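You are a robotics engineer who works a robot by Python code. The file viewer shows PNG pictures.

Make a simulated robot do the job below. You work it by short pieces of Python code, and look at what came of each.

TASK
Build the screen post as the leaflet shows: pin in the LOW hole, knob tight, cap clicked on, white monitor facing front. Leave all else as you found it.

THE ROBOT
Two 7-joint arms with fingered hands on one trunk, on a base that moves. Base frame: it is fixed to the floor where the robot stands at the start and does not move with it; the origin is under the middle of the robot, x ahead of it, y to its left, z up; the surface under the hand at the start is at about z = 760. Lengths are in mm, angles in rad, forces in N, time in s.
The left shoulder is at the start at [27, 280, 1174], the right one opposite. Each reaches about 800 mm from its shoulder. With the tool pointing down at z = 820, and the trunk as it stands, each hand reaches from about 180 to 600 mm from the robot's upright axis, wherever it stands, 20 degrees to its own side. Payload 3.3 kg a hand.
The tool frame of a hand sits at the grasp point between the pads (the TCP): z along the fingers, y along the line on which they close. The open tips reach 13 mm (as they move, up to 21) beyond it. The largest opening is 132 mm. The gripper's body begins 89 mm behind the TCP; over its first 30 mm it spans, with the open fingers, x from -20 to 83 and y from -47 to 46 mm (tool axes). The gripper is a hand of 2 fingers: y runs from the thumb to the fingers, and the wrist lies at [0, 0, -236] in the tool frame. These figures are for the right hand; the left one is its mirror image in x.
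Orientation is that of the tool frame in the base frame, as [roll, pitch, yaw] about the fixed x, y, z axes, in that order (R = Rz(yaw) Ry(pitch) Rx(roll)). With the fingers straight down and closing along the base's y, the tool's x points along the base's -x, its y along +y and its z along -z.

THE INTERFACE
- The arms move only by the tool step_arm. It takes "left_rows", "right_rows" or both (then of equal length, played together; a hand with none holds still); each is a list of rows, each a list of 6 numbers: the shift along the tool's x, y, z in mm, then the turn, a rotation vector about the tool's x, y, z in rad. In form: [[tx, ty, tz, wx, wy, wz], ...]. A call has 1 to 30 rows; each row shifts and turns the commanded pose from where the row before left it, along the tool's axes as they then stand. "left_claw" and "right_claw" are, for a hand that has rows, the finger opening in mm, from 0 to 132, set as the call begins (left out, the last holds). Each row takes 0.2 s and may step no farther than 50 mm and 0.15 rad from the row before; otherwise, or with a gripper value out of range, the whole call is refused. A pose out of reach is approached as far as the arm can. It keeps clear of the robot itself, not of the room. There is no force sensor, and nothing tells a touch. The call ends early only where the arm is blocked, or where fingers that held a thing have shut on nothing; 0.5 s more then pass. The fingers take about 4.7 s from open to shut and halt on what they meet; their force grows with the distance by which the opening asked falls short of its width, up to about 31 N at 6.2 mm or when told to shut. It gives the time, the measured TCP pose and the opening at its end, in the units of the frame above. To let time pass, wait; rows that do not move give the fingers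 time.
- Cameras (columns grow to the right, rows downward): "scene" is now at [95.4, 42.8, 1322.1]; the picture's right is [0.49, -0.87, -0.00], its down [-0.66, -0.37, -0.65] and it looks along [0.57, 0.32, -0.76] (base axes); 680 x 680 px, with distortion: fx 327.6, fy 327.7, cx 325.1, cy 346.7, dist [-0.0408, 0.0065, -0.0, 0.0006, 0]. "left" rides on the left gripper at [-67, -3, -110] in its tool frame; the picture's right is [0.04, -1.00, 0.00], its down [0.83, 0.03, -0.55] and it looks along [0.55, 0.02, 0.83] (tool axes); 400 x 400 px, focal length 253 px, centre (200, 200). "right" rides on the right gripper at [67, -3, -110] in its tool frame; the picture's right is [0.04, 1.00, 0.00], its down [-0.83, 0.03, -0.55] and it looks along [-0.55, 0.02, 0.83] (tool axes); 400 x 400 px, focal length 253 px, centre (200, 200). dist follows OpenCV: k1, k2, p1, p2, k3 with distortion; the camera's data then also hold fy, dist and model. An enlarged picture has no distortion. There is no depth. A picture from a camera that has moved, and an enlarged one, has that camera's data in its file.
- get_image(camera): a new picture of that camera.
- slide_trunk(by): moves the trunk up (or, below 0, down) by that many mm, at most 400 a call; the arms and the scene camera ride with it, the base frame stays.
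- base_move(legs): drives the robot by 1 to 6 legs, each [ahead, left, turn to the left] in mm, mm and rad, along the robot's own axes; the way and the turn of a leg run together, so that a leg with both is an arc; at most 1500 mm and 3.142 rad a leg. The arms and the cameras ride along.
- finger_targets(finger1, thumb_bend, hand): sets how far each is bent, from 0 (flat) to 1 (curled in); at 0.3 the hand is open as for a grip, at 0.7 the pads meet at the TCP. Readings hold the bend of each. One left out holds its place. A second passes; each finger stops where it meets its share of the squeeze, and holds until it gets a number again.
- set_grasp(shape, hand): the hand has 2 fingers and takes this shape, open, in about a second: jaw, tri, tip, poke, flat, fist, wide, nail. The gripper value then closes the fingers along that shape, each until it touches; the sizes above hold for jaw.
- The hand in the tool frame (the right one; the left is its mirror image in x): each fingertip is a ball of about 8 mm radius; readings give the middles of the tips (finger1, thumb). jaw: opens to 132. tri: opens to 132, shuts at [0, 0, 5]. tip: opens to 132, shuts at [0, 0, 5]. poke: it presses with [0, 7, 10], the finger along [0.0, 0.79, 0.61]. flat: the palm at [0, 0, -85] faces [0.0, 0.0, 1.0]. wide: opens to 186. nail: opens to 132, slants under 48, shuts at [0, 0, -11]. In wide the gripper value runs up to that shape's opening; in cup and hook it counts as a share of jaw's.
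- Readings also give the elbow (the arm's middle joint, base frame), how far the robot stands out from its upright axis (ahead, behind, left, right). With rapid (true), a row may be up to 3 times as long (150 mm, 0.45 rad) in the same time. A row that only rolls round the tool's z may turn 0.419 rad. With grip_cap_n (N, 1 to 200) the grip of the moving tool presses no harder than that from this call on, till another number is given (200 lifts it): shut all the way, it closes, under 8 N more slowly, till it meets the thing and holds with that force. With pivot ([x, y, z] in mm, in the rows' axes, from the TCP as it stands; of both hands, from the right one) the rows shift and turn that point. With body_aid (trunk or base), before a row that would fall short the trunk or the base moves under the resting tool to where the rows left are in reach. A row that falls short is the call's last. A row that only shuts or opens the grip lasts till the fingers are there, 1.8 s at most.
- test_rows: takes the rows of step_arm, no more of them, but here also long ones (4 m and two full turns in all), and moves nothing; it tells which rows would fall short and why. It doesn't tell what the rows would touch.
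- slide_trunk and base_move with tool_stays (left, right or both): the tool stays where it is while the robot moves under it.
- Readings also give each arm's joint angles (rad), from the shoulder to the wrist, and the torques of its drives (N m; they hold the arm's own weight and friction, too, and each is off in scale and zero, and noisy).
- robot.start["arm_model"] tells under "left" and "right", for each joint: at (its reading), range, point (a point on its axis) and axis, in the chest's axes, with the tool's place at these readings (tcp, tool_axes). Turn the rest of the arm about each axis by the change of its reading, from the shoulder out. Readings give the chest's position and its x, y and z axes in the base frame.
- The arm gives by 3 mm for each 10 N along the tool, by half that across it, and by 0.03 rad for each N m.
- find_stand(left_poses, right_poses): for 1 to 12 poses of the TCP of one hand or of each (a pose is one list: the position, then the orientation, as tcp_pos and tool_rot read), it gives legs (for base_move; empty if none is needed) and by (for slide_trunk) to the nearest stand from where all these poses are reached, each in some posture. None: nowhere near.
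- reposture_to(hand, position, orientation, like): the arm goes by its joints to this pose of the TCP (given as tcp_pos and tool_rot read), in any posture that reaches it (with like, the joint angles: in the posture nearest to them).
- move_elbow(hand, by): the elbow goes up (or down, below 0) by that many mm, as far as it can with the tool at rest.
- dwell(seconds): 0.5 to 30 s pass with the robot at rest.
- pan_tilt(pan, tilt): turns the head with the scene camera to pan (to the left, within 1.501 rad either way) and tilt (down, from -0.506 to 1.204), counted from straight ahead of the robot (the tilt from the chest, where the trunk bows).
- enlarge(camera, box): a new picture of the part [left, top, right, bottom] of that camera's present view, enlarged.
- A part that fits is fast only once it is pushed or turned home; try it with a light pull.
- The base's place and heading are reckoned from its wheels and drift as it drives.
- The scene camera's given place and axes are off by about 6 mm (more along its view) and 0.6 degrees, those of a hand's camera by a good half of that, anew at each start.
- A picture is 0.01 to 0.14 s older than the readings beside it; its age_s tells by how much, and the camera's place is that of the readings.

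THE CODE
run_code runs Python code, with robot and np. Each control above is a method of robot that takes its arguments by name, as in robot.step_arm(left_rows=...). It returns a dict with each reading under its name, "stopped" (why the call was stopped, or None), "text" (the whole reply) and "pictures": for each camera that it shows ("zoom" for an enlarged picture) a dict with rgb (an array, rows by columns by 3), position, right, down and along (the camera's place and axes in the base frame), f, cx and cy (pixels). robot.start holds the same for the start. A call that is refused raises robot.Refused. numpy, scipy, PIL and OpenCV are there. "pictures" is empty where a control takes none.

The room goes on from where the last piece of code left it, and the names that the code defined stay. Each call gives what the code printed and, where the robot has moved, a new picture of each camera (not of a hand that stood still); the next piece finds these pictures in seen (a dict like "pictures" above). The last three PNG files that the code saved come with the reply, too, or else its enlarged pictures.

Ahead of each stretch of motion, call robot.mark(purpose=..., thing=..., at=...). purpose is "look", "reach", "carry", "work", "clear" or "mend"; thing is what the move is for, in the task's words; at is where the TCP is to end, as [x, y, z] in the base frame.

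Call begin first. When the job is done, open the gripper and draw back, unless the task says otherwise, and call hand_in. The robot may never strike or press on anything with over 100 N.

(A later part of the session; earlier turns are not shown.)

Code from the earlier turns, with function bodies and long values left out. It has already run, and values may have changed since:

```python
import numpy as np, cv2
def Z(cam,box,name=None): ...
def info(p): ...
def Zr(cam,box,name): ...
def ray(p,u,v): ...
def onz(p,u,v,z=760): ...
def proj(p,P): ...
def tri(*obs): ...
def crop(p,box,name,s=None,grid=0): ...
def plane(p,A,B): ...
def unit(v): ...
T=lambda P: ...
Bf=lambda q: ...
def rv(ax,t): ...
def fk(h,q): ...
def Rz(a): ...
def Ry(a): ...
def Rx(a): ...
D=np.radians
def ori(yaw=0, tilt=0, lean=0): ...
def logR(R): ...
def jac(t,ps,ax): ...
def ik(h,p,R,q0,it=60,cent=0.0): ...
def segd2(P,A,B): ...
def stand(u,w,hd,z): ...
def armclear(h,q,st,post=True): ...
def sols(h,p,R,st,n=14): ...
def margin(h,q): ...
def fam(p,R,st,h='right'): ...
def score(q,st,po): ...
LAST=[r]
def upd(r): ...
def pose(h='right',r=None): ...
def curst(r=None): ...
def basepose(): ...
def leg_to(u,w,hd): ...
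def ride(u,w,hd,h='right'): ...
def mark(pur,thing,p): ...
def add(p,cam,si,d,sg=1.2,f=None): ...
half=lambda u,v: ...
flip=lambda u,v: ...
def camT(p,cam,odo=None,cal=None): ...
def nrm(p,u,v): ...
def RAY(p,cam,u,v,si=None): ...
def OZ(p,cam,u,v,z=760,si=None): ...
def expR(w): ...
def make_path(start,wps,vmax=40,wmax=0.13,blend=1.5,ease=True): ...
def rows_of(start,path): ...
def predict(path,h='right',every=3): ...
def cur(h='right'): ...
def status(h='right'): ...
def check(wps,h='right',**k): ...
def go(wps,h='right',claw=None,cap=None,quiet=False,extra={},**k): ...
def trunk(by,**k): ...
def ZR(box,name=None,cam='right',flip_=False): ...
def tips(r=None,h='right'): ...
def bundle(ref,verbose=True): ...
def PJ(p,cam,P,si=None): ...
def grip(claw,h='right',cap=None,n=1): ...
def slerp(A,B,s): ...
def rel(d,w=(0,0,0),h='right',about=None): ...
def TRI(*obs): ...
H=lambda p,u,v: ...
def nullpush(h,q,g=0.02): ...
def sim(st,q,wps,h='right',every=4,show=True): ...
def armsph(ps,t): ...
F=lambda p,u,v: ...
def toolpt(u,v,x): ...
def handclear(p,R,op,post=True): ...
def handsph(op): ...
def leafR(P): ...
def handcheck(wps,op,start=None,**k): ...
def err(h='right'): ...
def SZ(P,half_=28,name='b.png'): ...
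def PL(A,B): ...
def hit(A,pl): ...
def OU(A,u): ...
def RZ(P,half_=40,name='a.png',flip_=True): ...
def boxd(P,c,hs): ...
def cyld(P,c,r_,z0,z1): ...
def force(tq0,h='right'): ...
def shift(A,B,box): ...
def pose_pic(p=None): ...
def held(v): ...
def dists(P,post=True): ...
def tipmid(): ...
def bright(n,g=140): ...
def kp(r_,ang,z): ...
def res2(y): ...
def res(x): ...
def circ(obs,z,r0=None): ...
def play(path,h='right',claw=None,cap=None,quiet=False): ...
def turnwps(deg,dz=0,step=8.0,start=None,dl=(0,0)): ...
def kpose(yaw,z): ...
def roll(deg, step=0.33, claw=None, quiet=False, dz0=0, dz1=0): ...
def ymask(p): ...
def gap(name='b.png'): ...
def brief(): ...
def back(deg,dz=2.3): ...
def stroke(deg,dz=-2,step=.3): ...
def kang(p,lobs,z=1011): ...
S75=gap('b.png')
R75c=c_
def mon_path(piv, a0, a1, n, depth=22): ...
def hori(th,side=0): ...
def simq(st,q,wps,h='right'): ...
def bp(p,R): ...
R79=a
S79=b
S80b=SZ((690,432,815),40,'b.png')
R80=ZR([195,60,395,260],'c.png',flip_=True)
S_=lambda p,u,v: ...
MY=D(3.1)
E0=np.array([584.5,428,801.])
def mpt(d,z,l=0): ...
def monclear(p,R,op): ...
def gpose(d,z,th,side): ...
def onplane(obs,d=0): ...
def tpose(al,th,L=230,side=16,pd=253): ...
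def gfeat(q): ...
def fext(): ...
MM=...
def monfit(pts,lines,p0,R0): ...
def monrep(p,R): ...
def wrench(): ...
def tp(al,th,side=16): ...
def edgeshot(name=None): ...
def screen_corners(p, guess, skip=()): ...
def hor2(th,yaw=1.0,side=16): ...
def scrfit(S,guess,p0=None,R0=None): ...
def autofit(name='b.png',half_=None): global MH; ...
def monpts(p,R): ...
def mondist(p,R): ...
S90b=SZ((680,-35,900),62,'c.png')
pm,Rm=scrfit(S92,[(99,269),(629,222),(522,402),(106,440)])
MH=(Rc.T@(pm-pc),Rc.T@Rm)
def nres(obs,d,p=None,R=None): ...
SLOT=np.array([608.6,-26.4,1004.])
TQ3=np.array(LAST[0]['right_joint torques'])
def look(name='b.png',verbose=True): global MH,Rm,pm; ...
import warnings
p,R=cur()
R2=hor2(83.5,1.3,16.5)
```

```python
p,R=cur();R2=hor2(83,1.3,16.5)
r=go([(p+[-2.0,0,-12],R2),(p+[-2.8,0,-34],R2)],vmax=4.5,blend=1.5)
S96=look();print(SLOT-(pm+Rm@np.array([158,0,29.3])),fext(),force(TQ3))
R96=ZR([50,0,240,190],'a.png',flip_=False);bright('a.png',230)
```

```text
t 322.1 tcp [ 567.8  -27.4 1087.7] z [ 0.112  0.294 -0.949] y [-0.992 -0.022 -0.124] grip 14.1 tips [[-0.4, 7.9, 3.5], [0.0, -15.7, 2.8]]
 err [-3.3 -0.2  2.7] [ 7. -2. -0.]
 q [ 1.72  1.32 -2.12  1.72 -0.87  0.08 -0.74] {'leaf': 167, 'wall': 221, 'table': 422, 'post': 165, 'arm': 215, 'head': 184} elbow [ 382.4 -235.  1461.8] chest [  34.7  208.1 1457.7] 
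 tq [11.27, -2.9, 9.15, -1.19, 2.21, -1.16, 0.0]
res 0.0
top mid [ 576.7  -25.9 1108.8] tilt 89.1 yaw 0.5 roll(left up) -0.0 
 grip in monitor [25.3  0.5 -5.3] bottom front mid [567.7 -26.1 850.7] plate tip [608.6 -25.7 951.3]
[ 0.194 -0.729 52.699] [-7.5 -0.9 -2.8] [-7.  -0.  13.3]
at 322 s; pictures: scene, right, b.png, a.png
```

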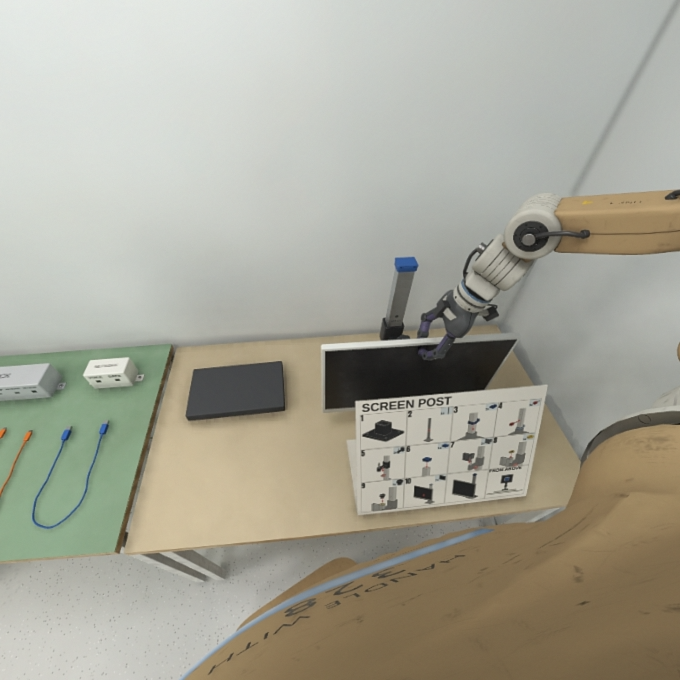

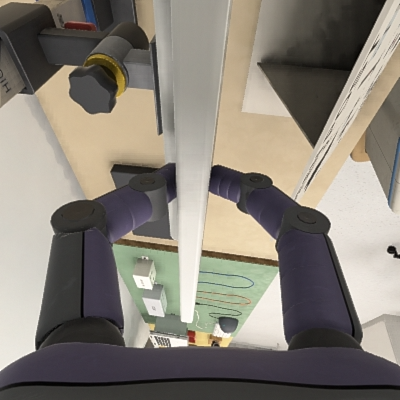

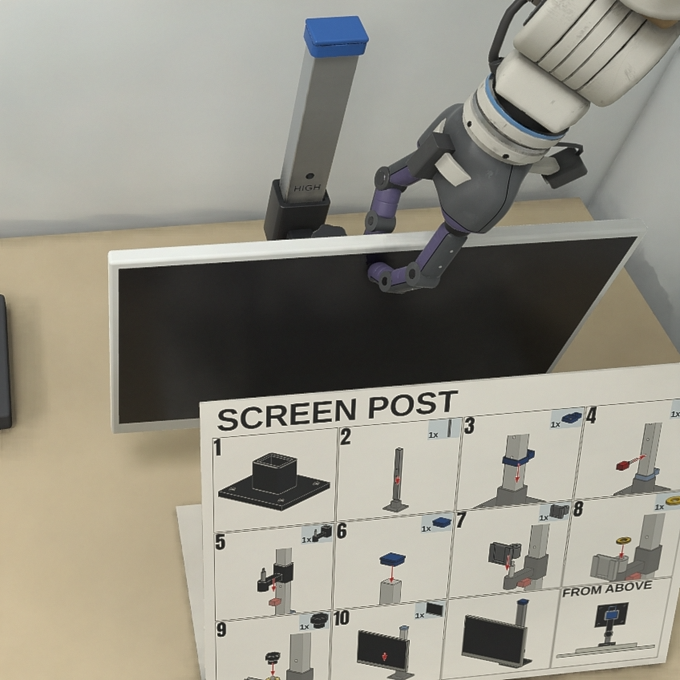

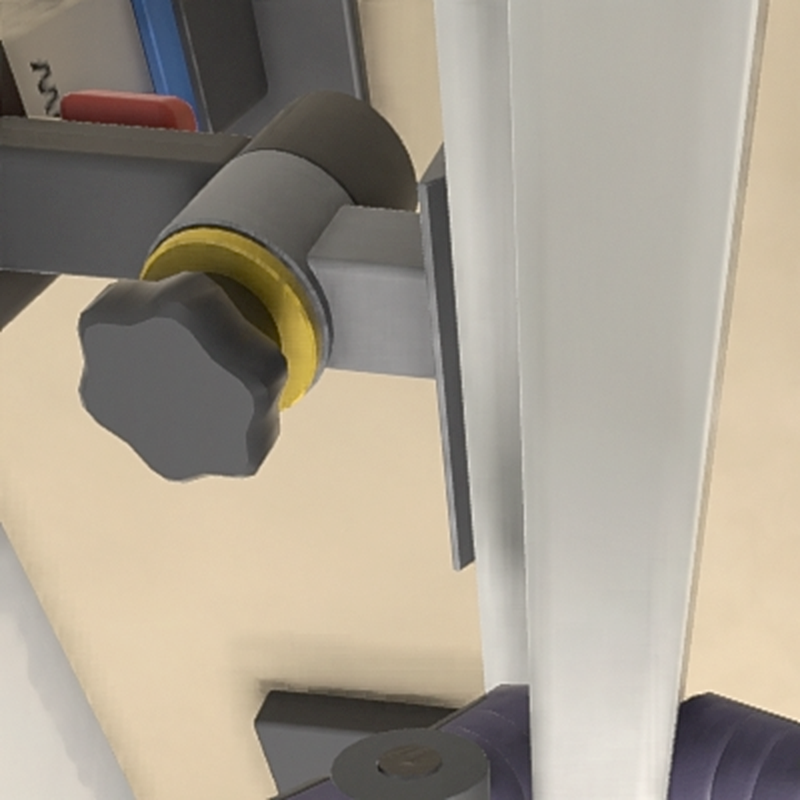

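```python
def headrel(pic,L_,R_):
    # head back-plate top corners (71.6 apart) in monitor coordinates
    best=min(((abs(np.linalg.norm(nres(H(pic,*L_),d)-nres(H(pic,*R_),d))-71.6),d) for d in np.arange(80,140,.25)))[1]
    print('head top in monitor frame',nres(H(pic,*L_),best),nres(H(pic,*R_),best))
headrel(R96,(454,569),(419,186))
p,R=cur();R2=hor2(83,0.9,16.5)
mark('work','monitor',p+[-6,0,-9])
r=go([(p+[-6,0,-9],R2)],vmax=3,blend=1.0)
S97=look();print(SLOT-(pm+Rm@np.array([158,0,29.3])),fext(),force(TQ3))
R97=ZR([50,0,240,190],'a.png',flip_=False);bright('a.png',230)
```

```text
head top in monitor frame [107.   36.5  36.5] [107.  -35.1  36.5]
t 323.5 tcp [ 562.8  -26.1 1083.2] z [ 0.122  0.289 -0.949] y [-0.991 -0.014 -0.131] grip 14.9 tips [[-0.4, 7.9, 3.5], [0.8, -15.1, 2.6]]
 err [-2.3  1.1  7.2] [  4. -10.  -1.]
 q [ 1.74  1.31 -2.17  1.74 -0.83  0.07 -0.72] {'leaf': 164, 'wall': 222, 'table': 420, 'post': 170, 'arm': 215, 'head': 183} elbow [ 387.1 -233.  1462.3] chest [  33.   208.6 1460.3] 
 tq [6.86, -3.46, 5.49, -0.95, 1.26, -1.01, 0.06]
res 0.0
top mid [ 571.8  -24.6 1106.5] tilt 87.4 yaw -0.1 roll(left up) -0.1 
 grip in monitor [26.2  1.4 -4.7] bottom front mid [570.8 -25.  848.2] plate tip [608.6 -24.9 950. ]
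[ 0.226 -1.48  53.963] [-6.8 -2.6 10.1] [-6.6 -2.1 27.1]
at 324 s; pictures: scene, right, b.png, a.png
```

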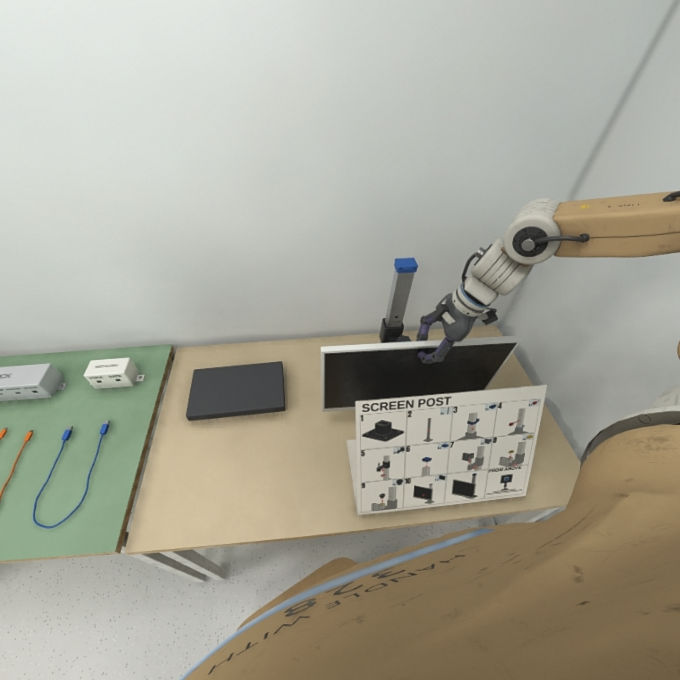

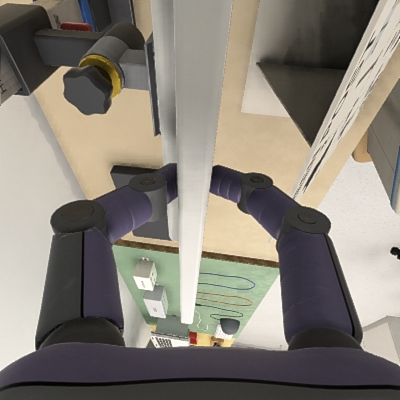

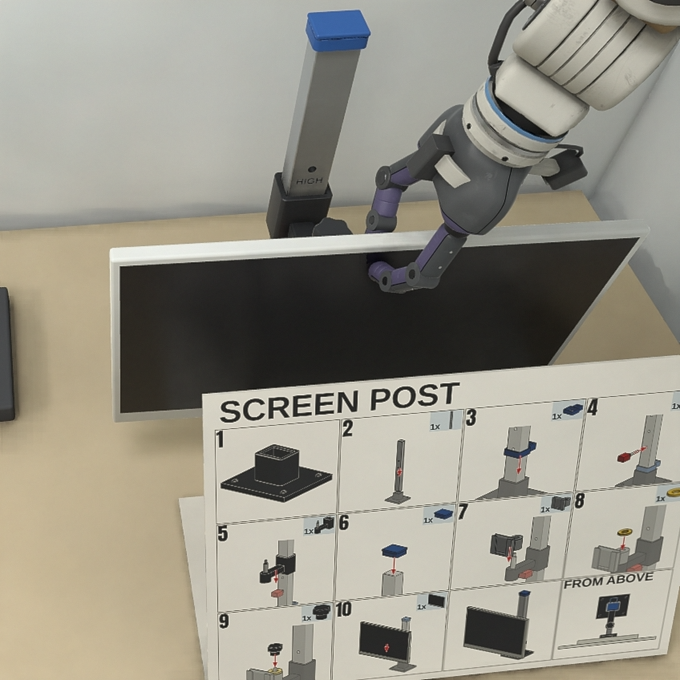

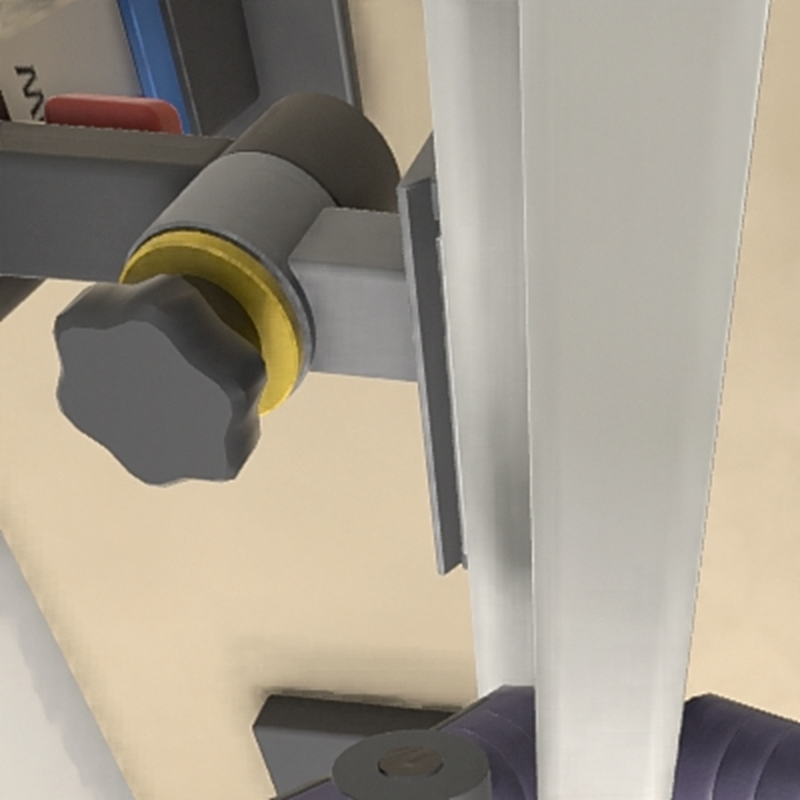

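```python
headrel(R97,(438,573),(397,189))
R97b=ZR([120,30,186,96],'a.png',flip_=False);bright('a.png',230)
R97c=ZR([122,85,188,151],'c.png',flip_=False);bright('c.png',230)
Lf=Z('scene',[400,440,535,575],'b.png')
```

```text
head top in monitor frame [107.3  37.5  37.7] [107.3 -34.1  38.1]
at 324 s; pictures: a.png, c.png, b.png
```

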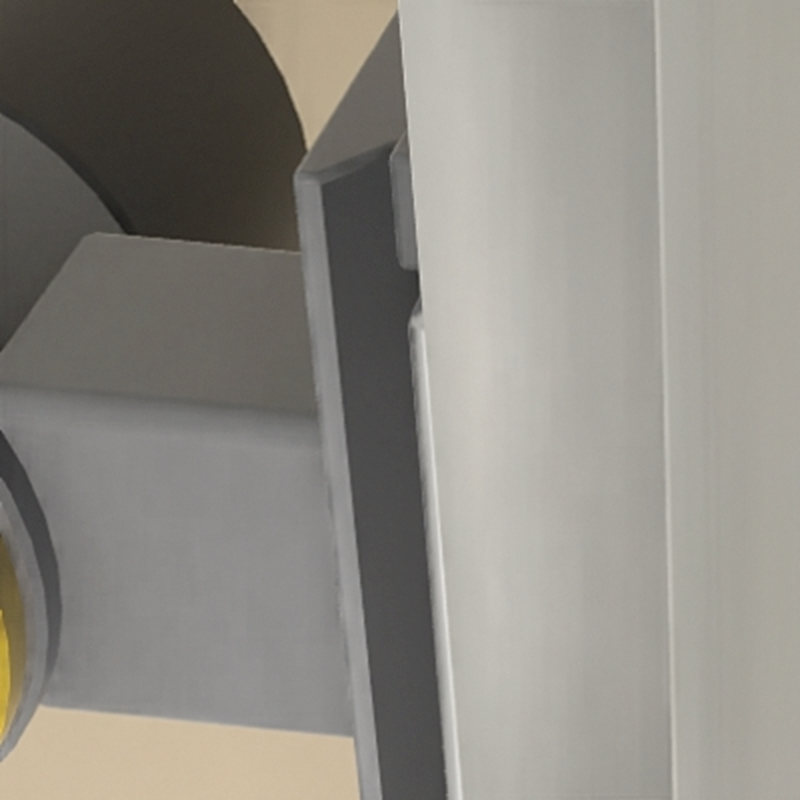

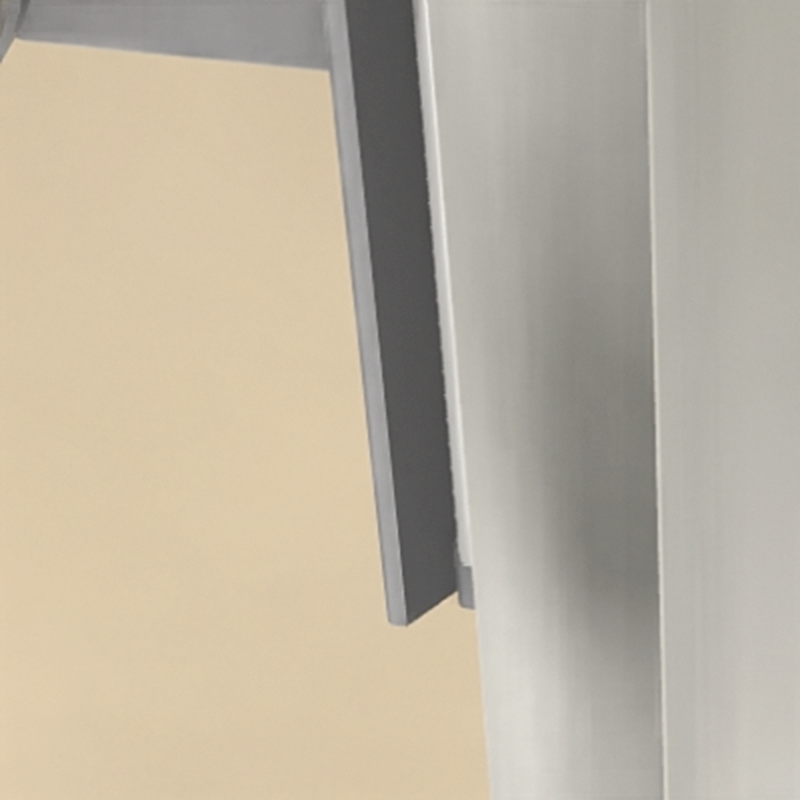

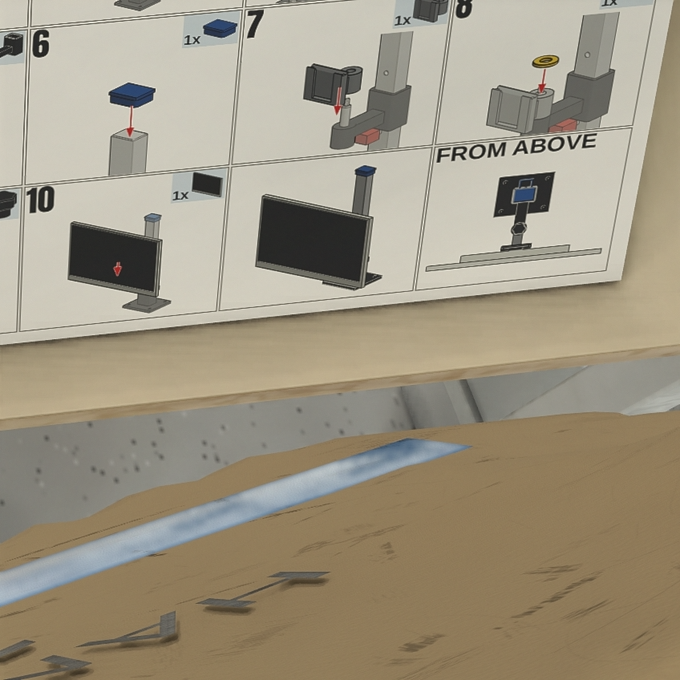

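```python
def pair(oL,oR,wd):
    best=min(((abs(np.linalg.norm(nres(oL,d)-nres(oR,d))-wd),d) for d in np.arange(80,140,.1)))[1];a_,b_=nres(oL,best),nres(oR,best);return round(best,1),((a_+b_)/2).round(1)
print('plate',pair(H(R97c,462,567),H(R97b,413,322),60),'blocks',pair(H(R97c,462,607),H(R97b,395,157),71.8),'back',pair(H(R97c,390,624),H(R97b,298,180),71.6))
for d in (100,102,104,106,108):print(d,'plate',nres(H(R97c,462,567),d)[1],nres(H(R97b,413,322),d)[1],'blocks',nres(H(R97c,462,607),d)[1],nres(H(R97b,402,268),d)[1],nres(H(R97b,395,157),d)[1],'back',nres(H(R97c,390,624),d)[1],nres(H(R97b,298,180),d)[1])
pl=[Rz(-MY)@(OZ(S80b,'scene',*q,833)-E0) for q in [(242,292),(436,326),(321,162),(426,180)]];print(np.round(pl,1))
pl=[Rz(-MY)@(OZ(*F(R80,*q),833)-E0) for q in [(261,510),(431,526),(353,369),(441,376)]];print(np.round(pl,1))
# channel floor: front edge of floor vs lip faces, from three views
print('floorL',TRI(F(R79,274,766),S_(S79,232,645)),TRI(F(R75c,285,680),S_(S75,200,679)) if 0 else '')
for S,uv in [(S79,(232,645)),(S79,(427,654)),(S79,(150,654)),(S79,(499,669)),(S79,(277,494)),(S79,(486,504)),(S90b,(415,399)),(S90b,(440,326)),(S90b,(446,403))]:print(uv,OU(S_(S,*uv),604.3),OU(S_(S,*uv),602.3))
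```

```text
plate (np.float64(107.7), array([107.7,   2.6,  32.3])) blocks (np.float64(108.3), array([108.3,   0.6,  32.7])) back (np.float64(106.3), array([106.3,   1.3,  37.6]))
100 plate 26.9 -30.5 blocks 30.2 -33.1 -38.3 back 32.2 -36.8
102 plate 28.4 -29.7 blocks 31.7 -32.3 -37.6 back 33.8 -36.1
104 plate 29.9 -28.9 blocks 33.2 -31.5 -36.9 back 35.3 -35.3
106 plate 31.3 -28.1 blocks 34.7 -30.8 -36.2 back 36.8 -34.6
108 plate 32.8 -27.3 blocks 36.2 -30.0 -35.4 back 38.4 -33.9
[[103.3  29.6  32. ]
 [104.4 -30.1  32. ]
 [158.7  16.8  32. ]
 [159.1 -16.7  32. ]]
[[101.3  29.2  32. ]
 [102.6 -30.6  32. ]
 [156.7  16.5  32. ]
 [157.6 -16.8  32. ]]
floorL (array([604.1,  -7.5, 949.1]), 0.49) 
(232, 645) [604.3  -8.1 948.4] [602.3  -7.4 951.2]
(427, 654) [604.3 -48.1 948.8] [602.3 -47.3 951.7]
(150, 654) [604.3   8.1 943.5] [602.3   8.7 946.4]
(499, 669) [604.3 -63.8 944.8] [602.3 -62.9 947.7]
(277, 494) [ 604.3   -8.2 1000.7] [ 602.3   -7.6 1003.3]
(486, 504) [ 604.3  -48.7 1000.9] [ 602.3  -47.8 1003.6]
(415, 399) [604.3 -46.4 949.2] [602.3 -45.3 952. ]
(440, 326) [ 604.3  -46.4 1002. ] [ 602.3  -45.3 1004.5]
(446, 403) [604.3 -61.8 944.7] [602.3 -60.6 947.5]
at 324 s; pictures: none, as the robot has not moved
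```

```python
p,R=cur();R2=hor2(83.5,0.9,16.5)
mark('clear','monitor',p+[-6,0,5])
r=go([(p+[-6.5,0,4.5],R2)],vmax=3,blend=1.0)
S98=look();print(fext())
R98=ZR([50,0,240,190],'a.png',flip_=False);bright('a.png',230)
```

```text
t 324.8 tcp [ 559.3  -26.2 1084.8] z [ 0.117  0.294 -0.949] y [-0.992 -0.014 -0.127] grip 14.9 tips [[-0.2, 7.2, 2.1], [-0.1, -17.2, 3.4]]
 err [0.7 1.  4.3] [  9. -13.  -1.]
 q [ 1.75  1.34 -2.17  1.78 -0.84  0.05 -0.72] {'leaf': 163, 'wall': 215, 'table': 420, 'post': 174, 'arm': 217, 'head': 184} elbow [ 381.9 -240.  1461.8] chest [  36.2  207.7 1460.1] 
 tq [6.13, -1.79, 4.71, 2.61, -0.46, 1.18, 0.1]
res 0.2
top mid [ 569.2  -25.7 1106.6] tilt 86.3 yaw 0.3 roll(left up) 0.1 
 grip in monitor [26.2  0.3 -6.7] bottom front mid [572.8 -25.3 848.4] plate tip [608.7 -25.2 950.9]
[ 5.8 -0.1 -1.9]
at 325 s; pictures: scene, right, b.png, a.png
```

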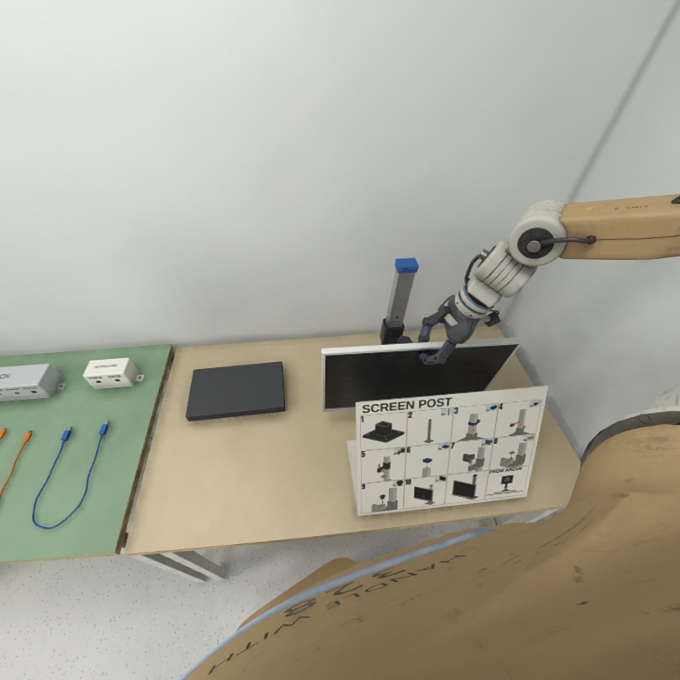

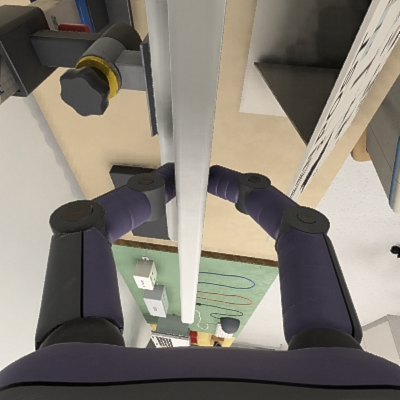

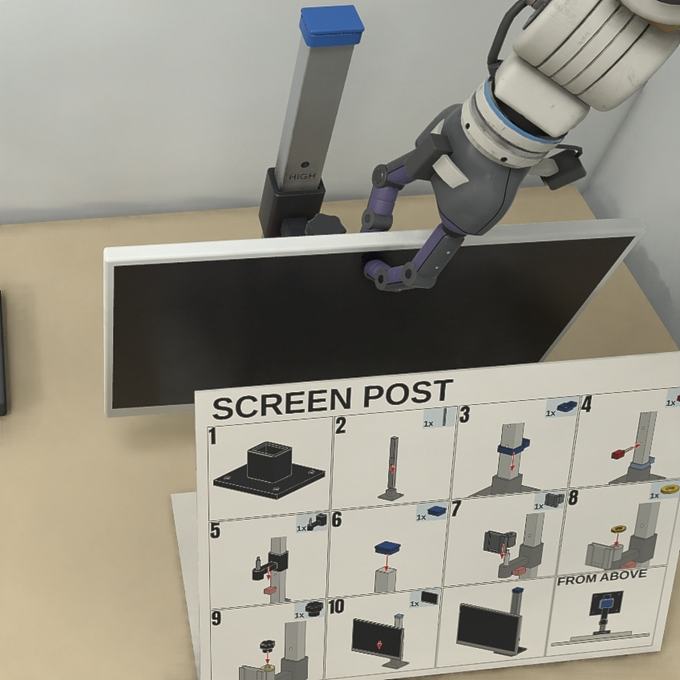

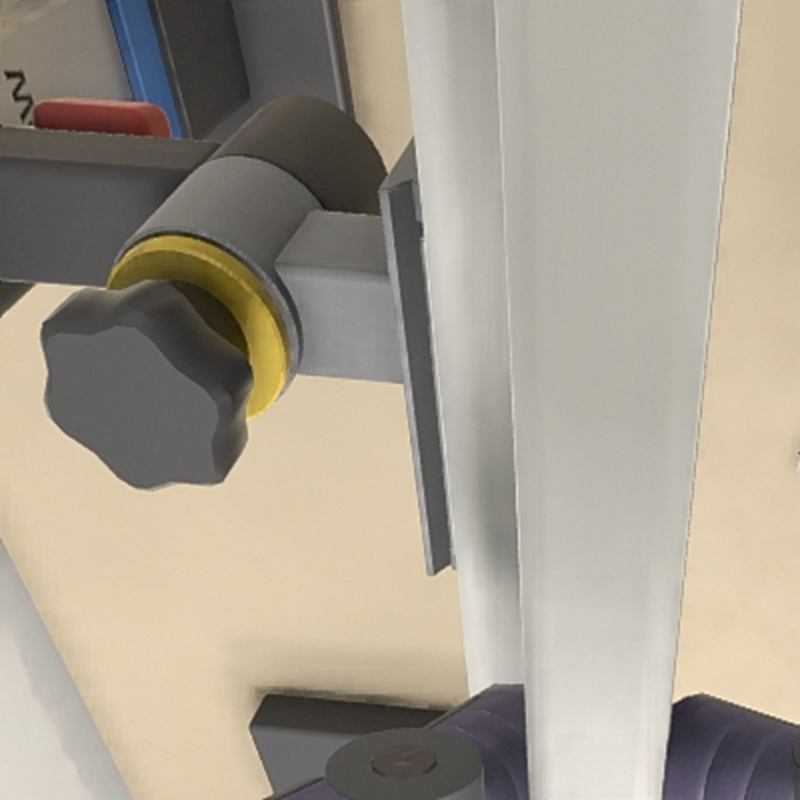

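```python
p,R=cur();up=(p+[3,-8,92],hor2(85,0.9,14))
mark('clear','monitor',up[0])
r=grip(52)
assert LAST[0]['right_gripper_width']>40
r=go([up],vmax=22,claw=70)
print(fext())
R99=ZR([50,0,240,190],'a.png',flip_=False);bright('a.png',230)
S99=SZ((560,-12,990),125,'b.png')
g=[PJ(S99,'scene',pm+Rm@MM[k]) for k in ['sTL','sTR','sBR','sBL']]
try: pm,Rm=scrfit(S99,g,pm,Rm)
except Exception as ex: print(np.round(g))
```

```text
t 326.1 tcp [ 556.7  -27.4 1079.3] z [ 0.102  0.286 -0.953] y [-0.994 -0.013 -0.111] grip 52.3 tips [[-0.1, 33.0, 4.5], [-0.4, -34.9, 3.7]]
 err [-1.9 -0.2 -1.2] [ 1.  3. -2.]
 q [ 1.74  1.32 -2.17  1.76 -0.83  0.06 -0.71] {'leaf': 157, 'wall': 220, 'table': 415, 'post': 174, 'arm': 213, 'head': 180} elbow [ 383.6 -234.9 1461.9] chest [  34.6  208.7 1460.1] 
 tq [7.53, -2.71, 5.77, 0.59, 0.25, 0.0, 0.07]
t 328.0 tcp [ 560.5  -35.8 1170.9] z [ 0.083  0.25  -0.965] y [-0.996 -0.017 -0.091] grip 69.5 tips [[0.3, 42.6, 4.8], [0.4, -44.0, 3.9]]
 err [-1.1 -0.6 -1.6] [ 7. -3.  2.]
 q [ 1.97  1.36 -2.03  1.8  -1.24  0.15 -0.67] {'leaf': 250, 'wall': 212, 'table': 508, 'post': 206, 'arm': 296, 'head': 269} elbow [ 376.  -244.6 1483.4] chest [  34.4  208.5 1460.1] 
 tq [7.78, -5.07, 6.47, 0.46, 0.13, 0.08, 0.1]
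[ 0.6  0.7 -2. ]
res 0.5
top mid [ 568.7  -25.9 1108. ] tilt 86.0 yaw 0.5 roll(left up) -0.1 
 grip in monitor [-58.4  -8.4   0.2] bottom front mid [573.8 -26.3 849.7] plate tip [609.1 -25.9 952.4]
at 328 s; pictures: scene, right, a.png, b.png
```

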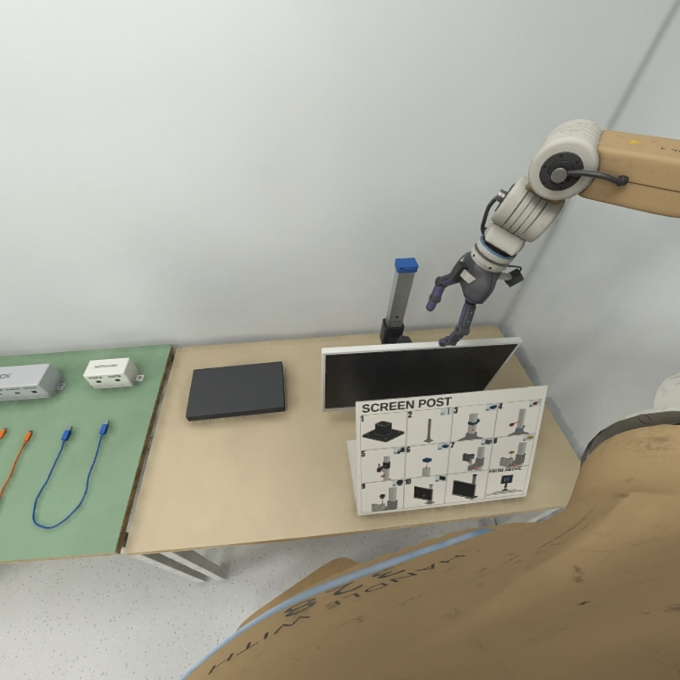

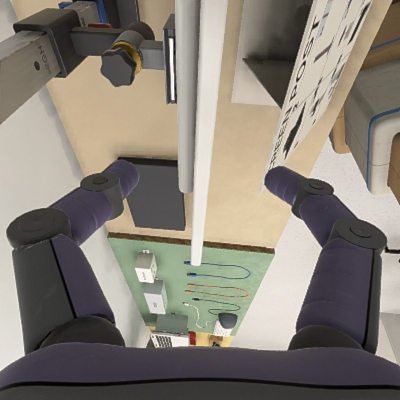

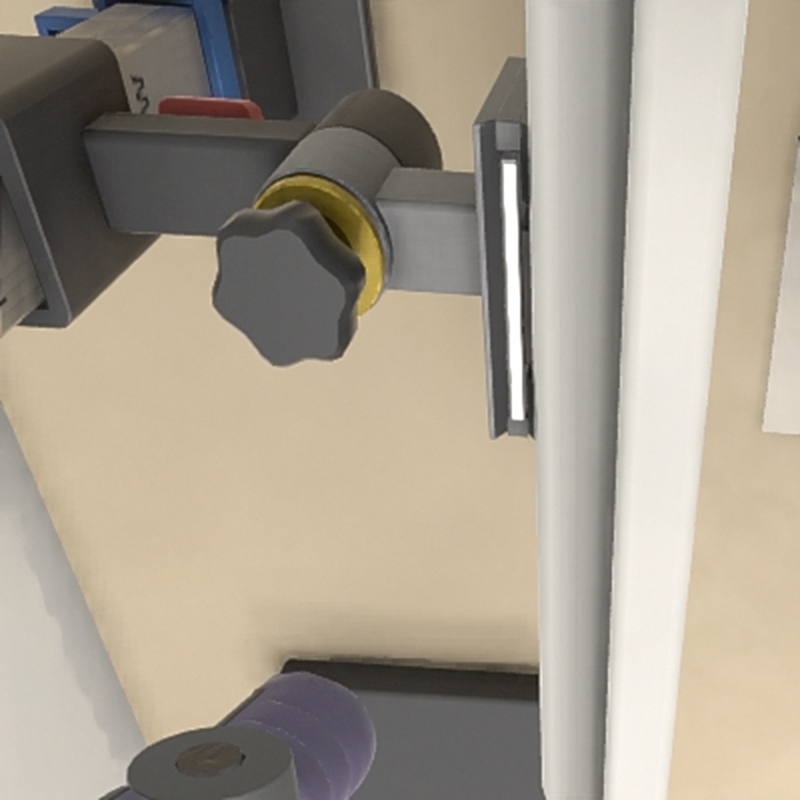

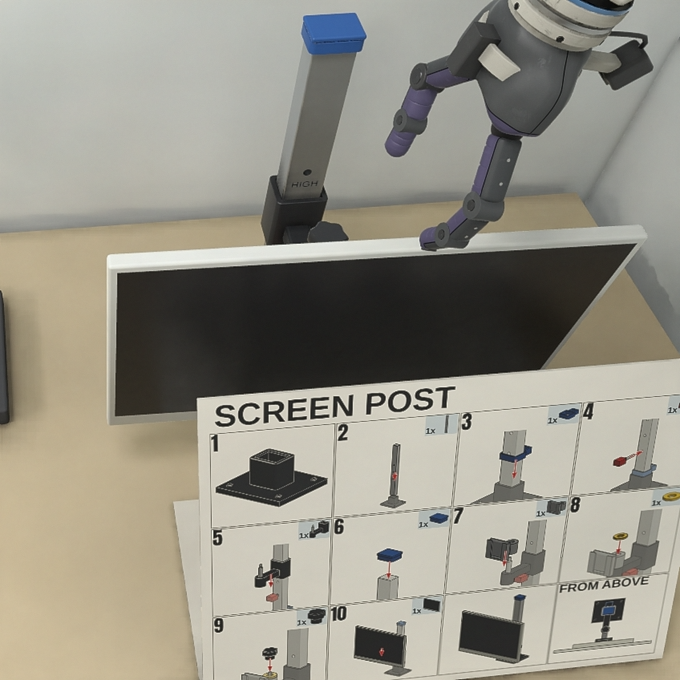

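```python
R100=ZR([90,8,194,112],'a.png',flip_=False);bright('a.png',230)
R101=ZR([20,0,130,110],'c.png',flip_=False);bright('c.png',200)
S100=SZ((755,-25,1150),26,'b.png')
print('pad',[OZ(robot.get_image(camera='scene')['pictures']['scene'],'scene',*q,787) for q in [(187,414),(193,369),(282,362),(285,406)]])
```

```text
pad [array([627.7, 565.6, 787. ]), array([790. , 579.4, 787. ]), array([798.4, 298.7, 787. ]), array([635.1, 287.8, 787. ])]
at 328 s; pictures: a.png, c.png, b.png
```

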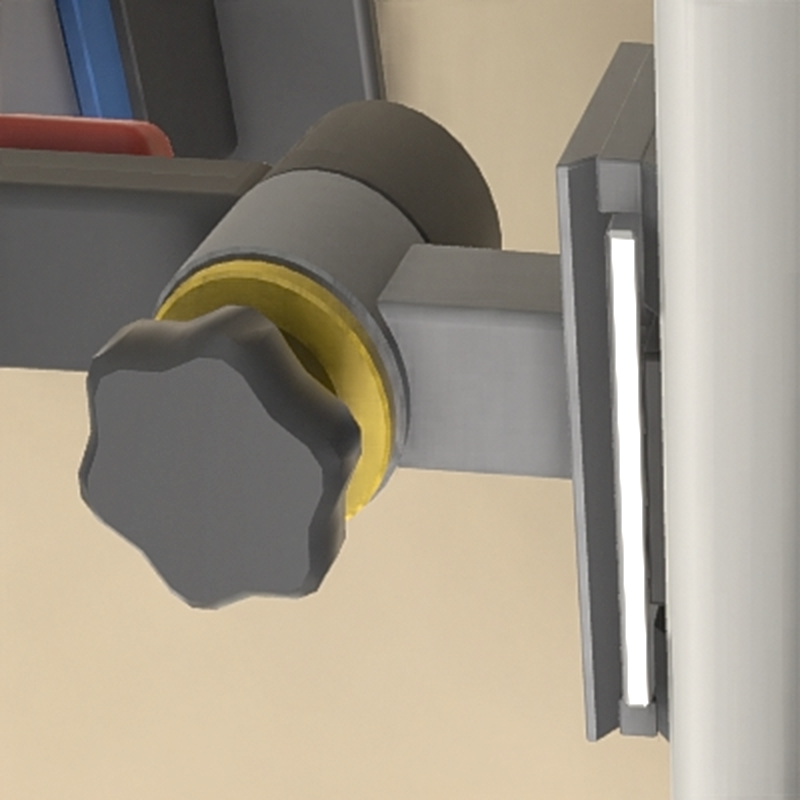

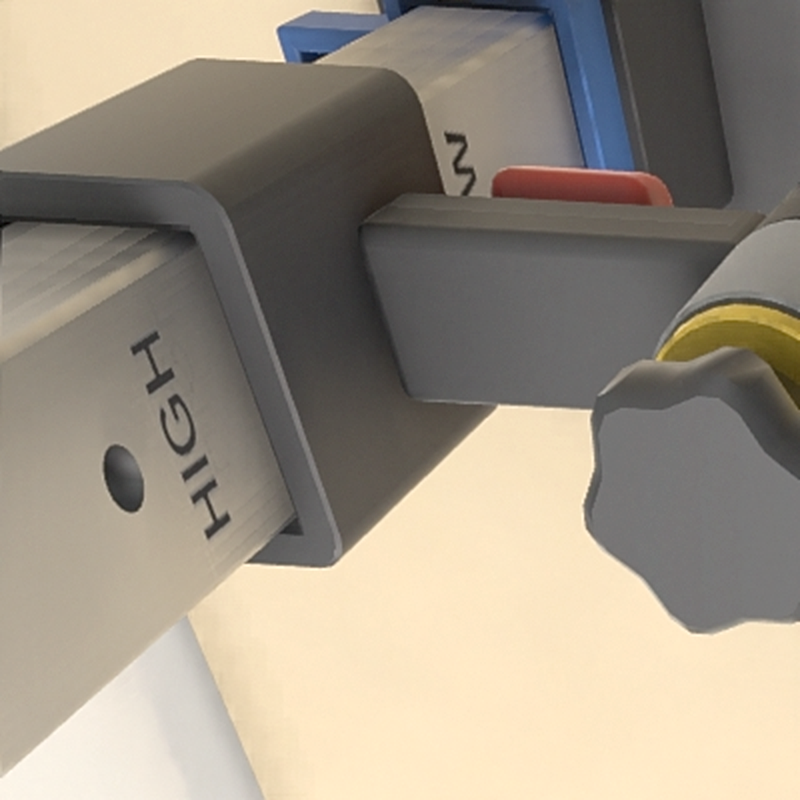

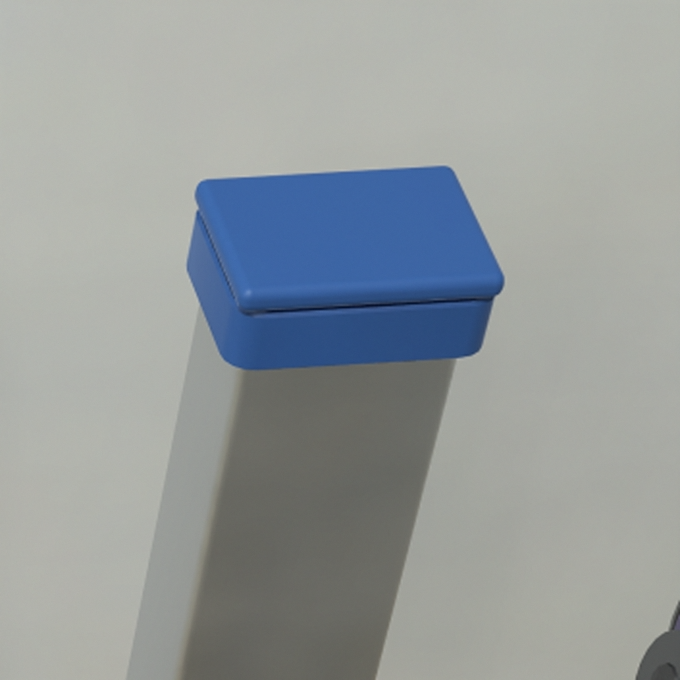

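```python
W=[(np.array([478,25,1195.]),hor2(82,0.9,16))]
check(W,vmax=30)
mark('clear','monitor',W[0][0])
r=go(W,vmax=30)
S102=SZ((560,-12,990),125,'b.png')
g=[PJ(S102,'scene',pm+Rm@MM[k]) for k in ['sTL','sTR','sBR','sBL']]
try: pm,Rm=scrfit(S102,g,pm,Rm)
except Exception as ex: print(np.round(g))
```

```text
7 rows
3 True [ 531.  -13. 1181.] [ 1.99  1.37 -2.    1.99 -1.25  0.1  -0.5 ] {'leaf': 255, 'wall': 210, 'table': 517, 'post': 233, 'arm': 312, 'head': 284} [ 375. -249. 1483.]
6 True [ 482.   22. 1194.] [ 2.03  1.37 -1.96  2.29 -1.26  0.03 -0.22] {'leaf': 268, 'wall': 209, 'table': 529, 'post': 285, 'arm': 346, 'head': 313} [ 374. -250. 1486.]
7 True [ 478.   25. 1195.] [ 2.03  1.37 -1.96  2.31 -1.26  0.02 -0.19] {'leaf': 270, 'wall': 210, 'table': 529, 'post': 289, 'arm': 349, 'head': 315} [ 374. -250. 1487.]
every row is in reach
right fingertips at the last pose, as now bent (base frame): [[432.0, -50.0, 1183.0], [517.0, -64.0, 1196.0]]
t 329.7 tcp [ 477.    25.5 1193.6] z [ 0.132  0.279 -0.951] y [-0.99  -0.012 -0.141] grip 69.5 tips [[0.3, 42.6, 4.8], [0.4, -44.0, 3.9]]
 err [-1.   0.5 -1.4] [ 2. -2. -3.]
 q [ 2.    1.4  -1.92  2.34 -1.27  0.01 -0.19] {'leaf': 270, 'wall': 206, 'table': 529, 'post': 293, 'arm': 350, 'head': 316} elbow [ 367.4 -249.9 1482.9] chest [  34.7  210.1 1460.2] 
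 tq [6.05, -3.7, 5.34, 0.06, 0.38, -0.03, 0.05]
res 0.1
top mid [ 569.6  -26.3 1106.3] tilt 86.4 yaw 0.4 roll(left up) 0.2 
 grip in monitor [-89.2  54.2 -83.7] bottom front mid [572.6 -25.2 848. ] plate tip [608.8 -25.4 950.5]
at 330 s; pictures: scene, right, b.png
```

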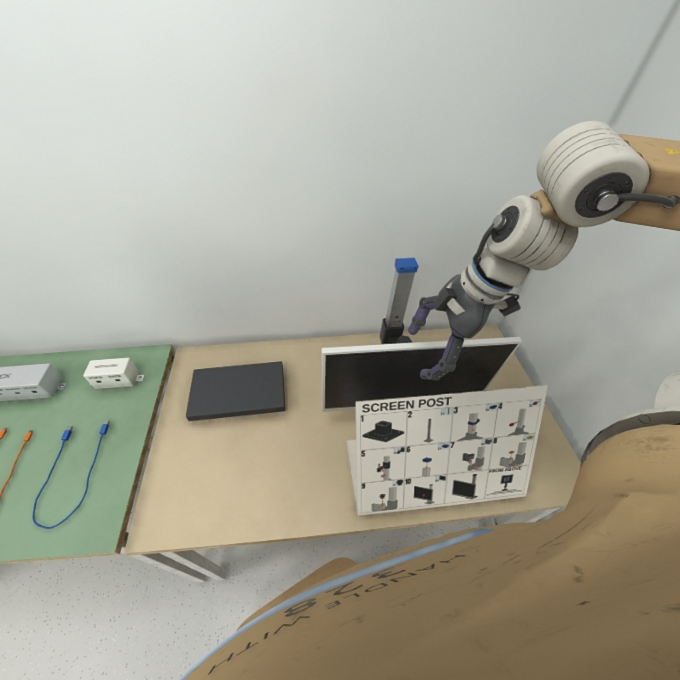

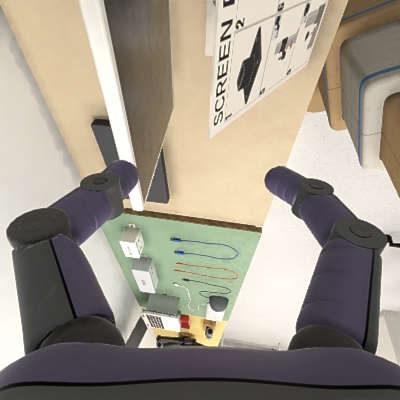

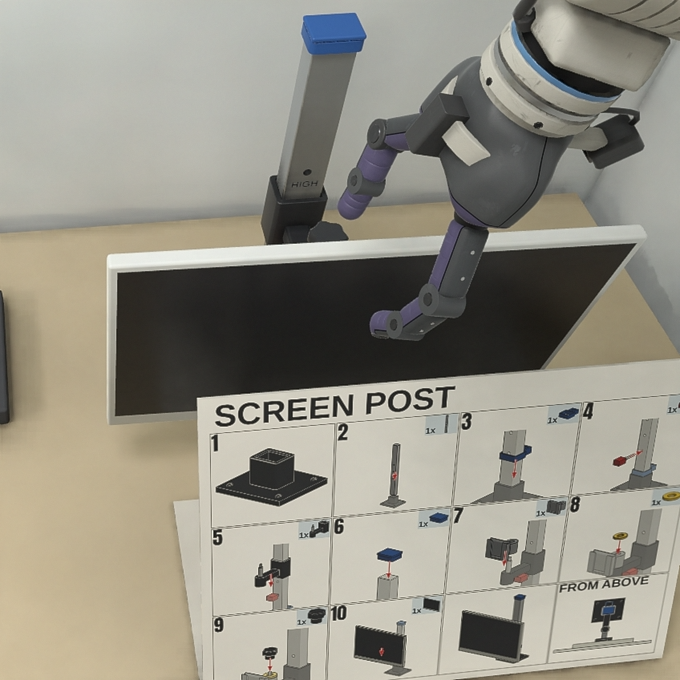

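Request:
hand_in()

```text
Handed in.
```

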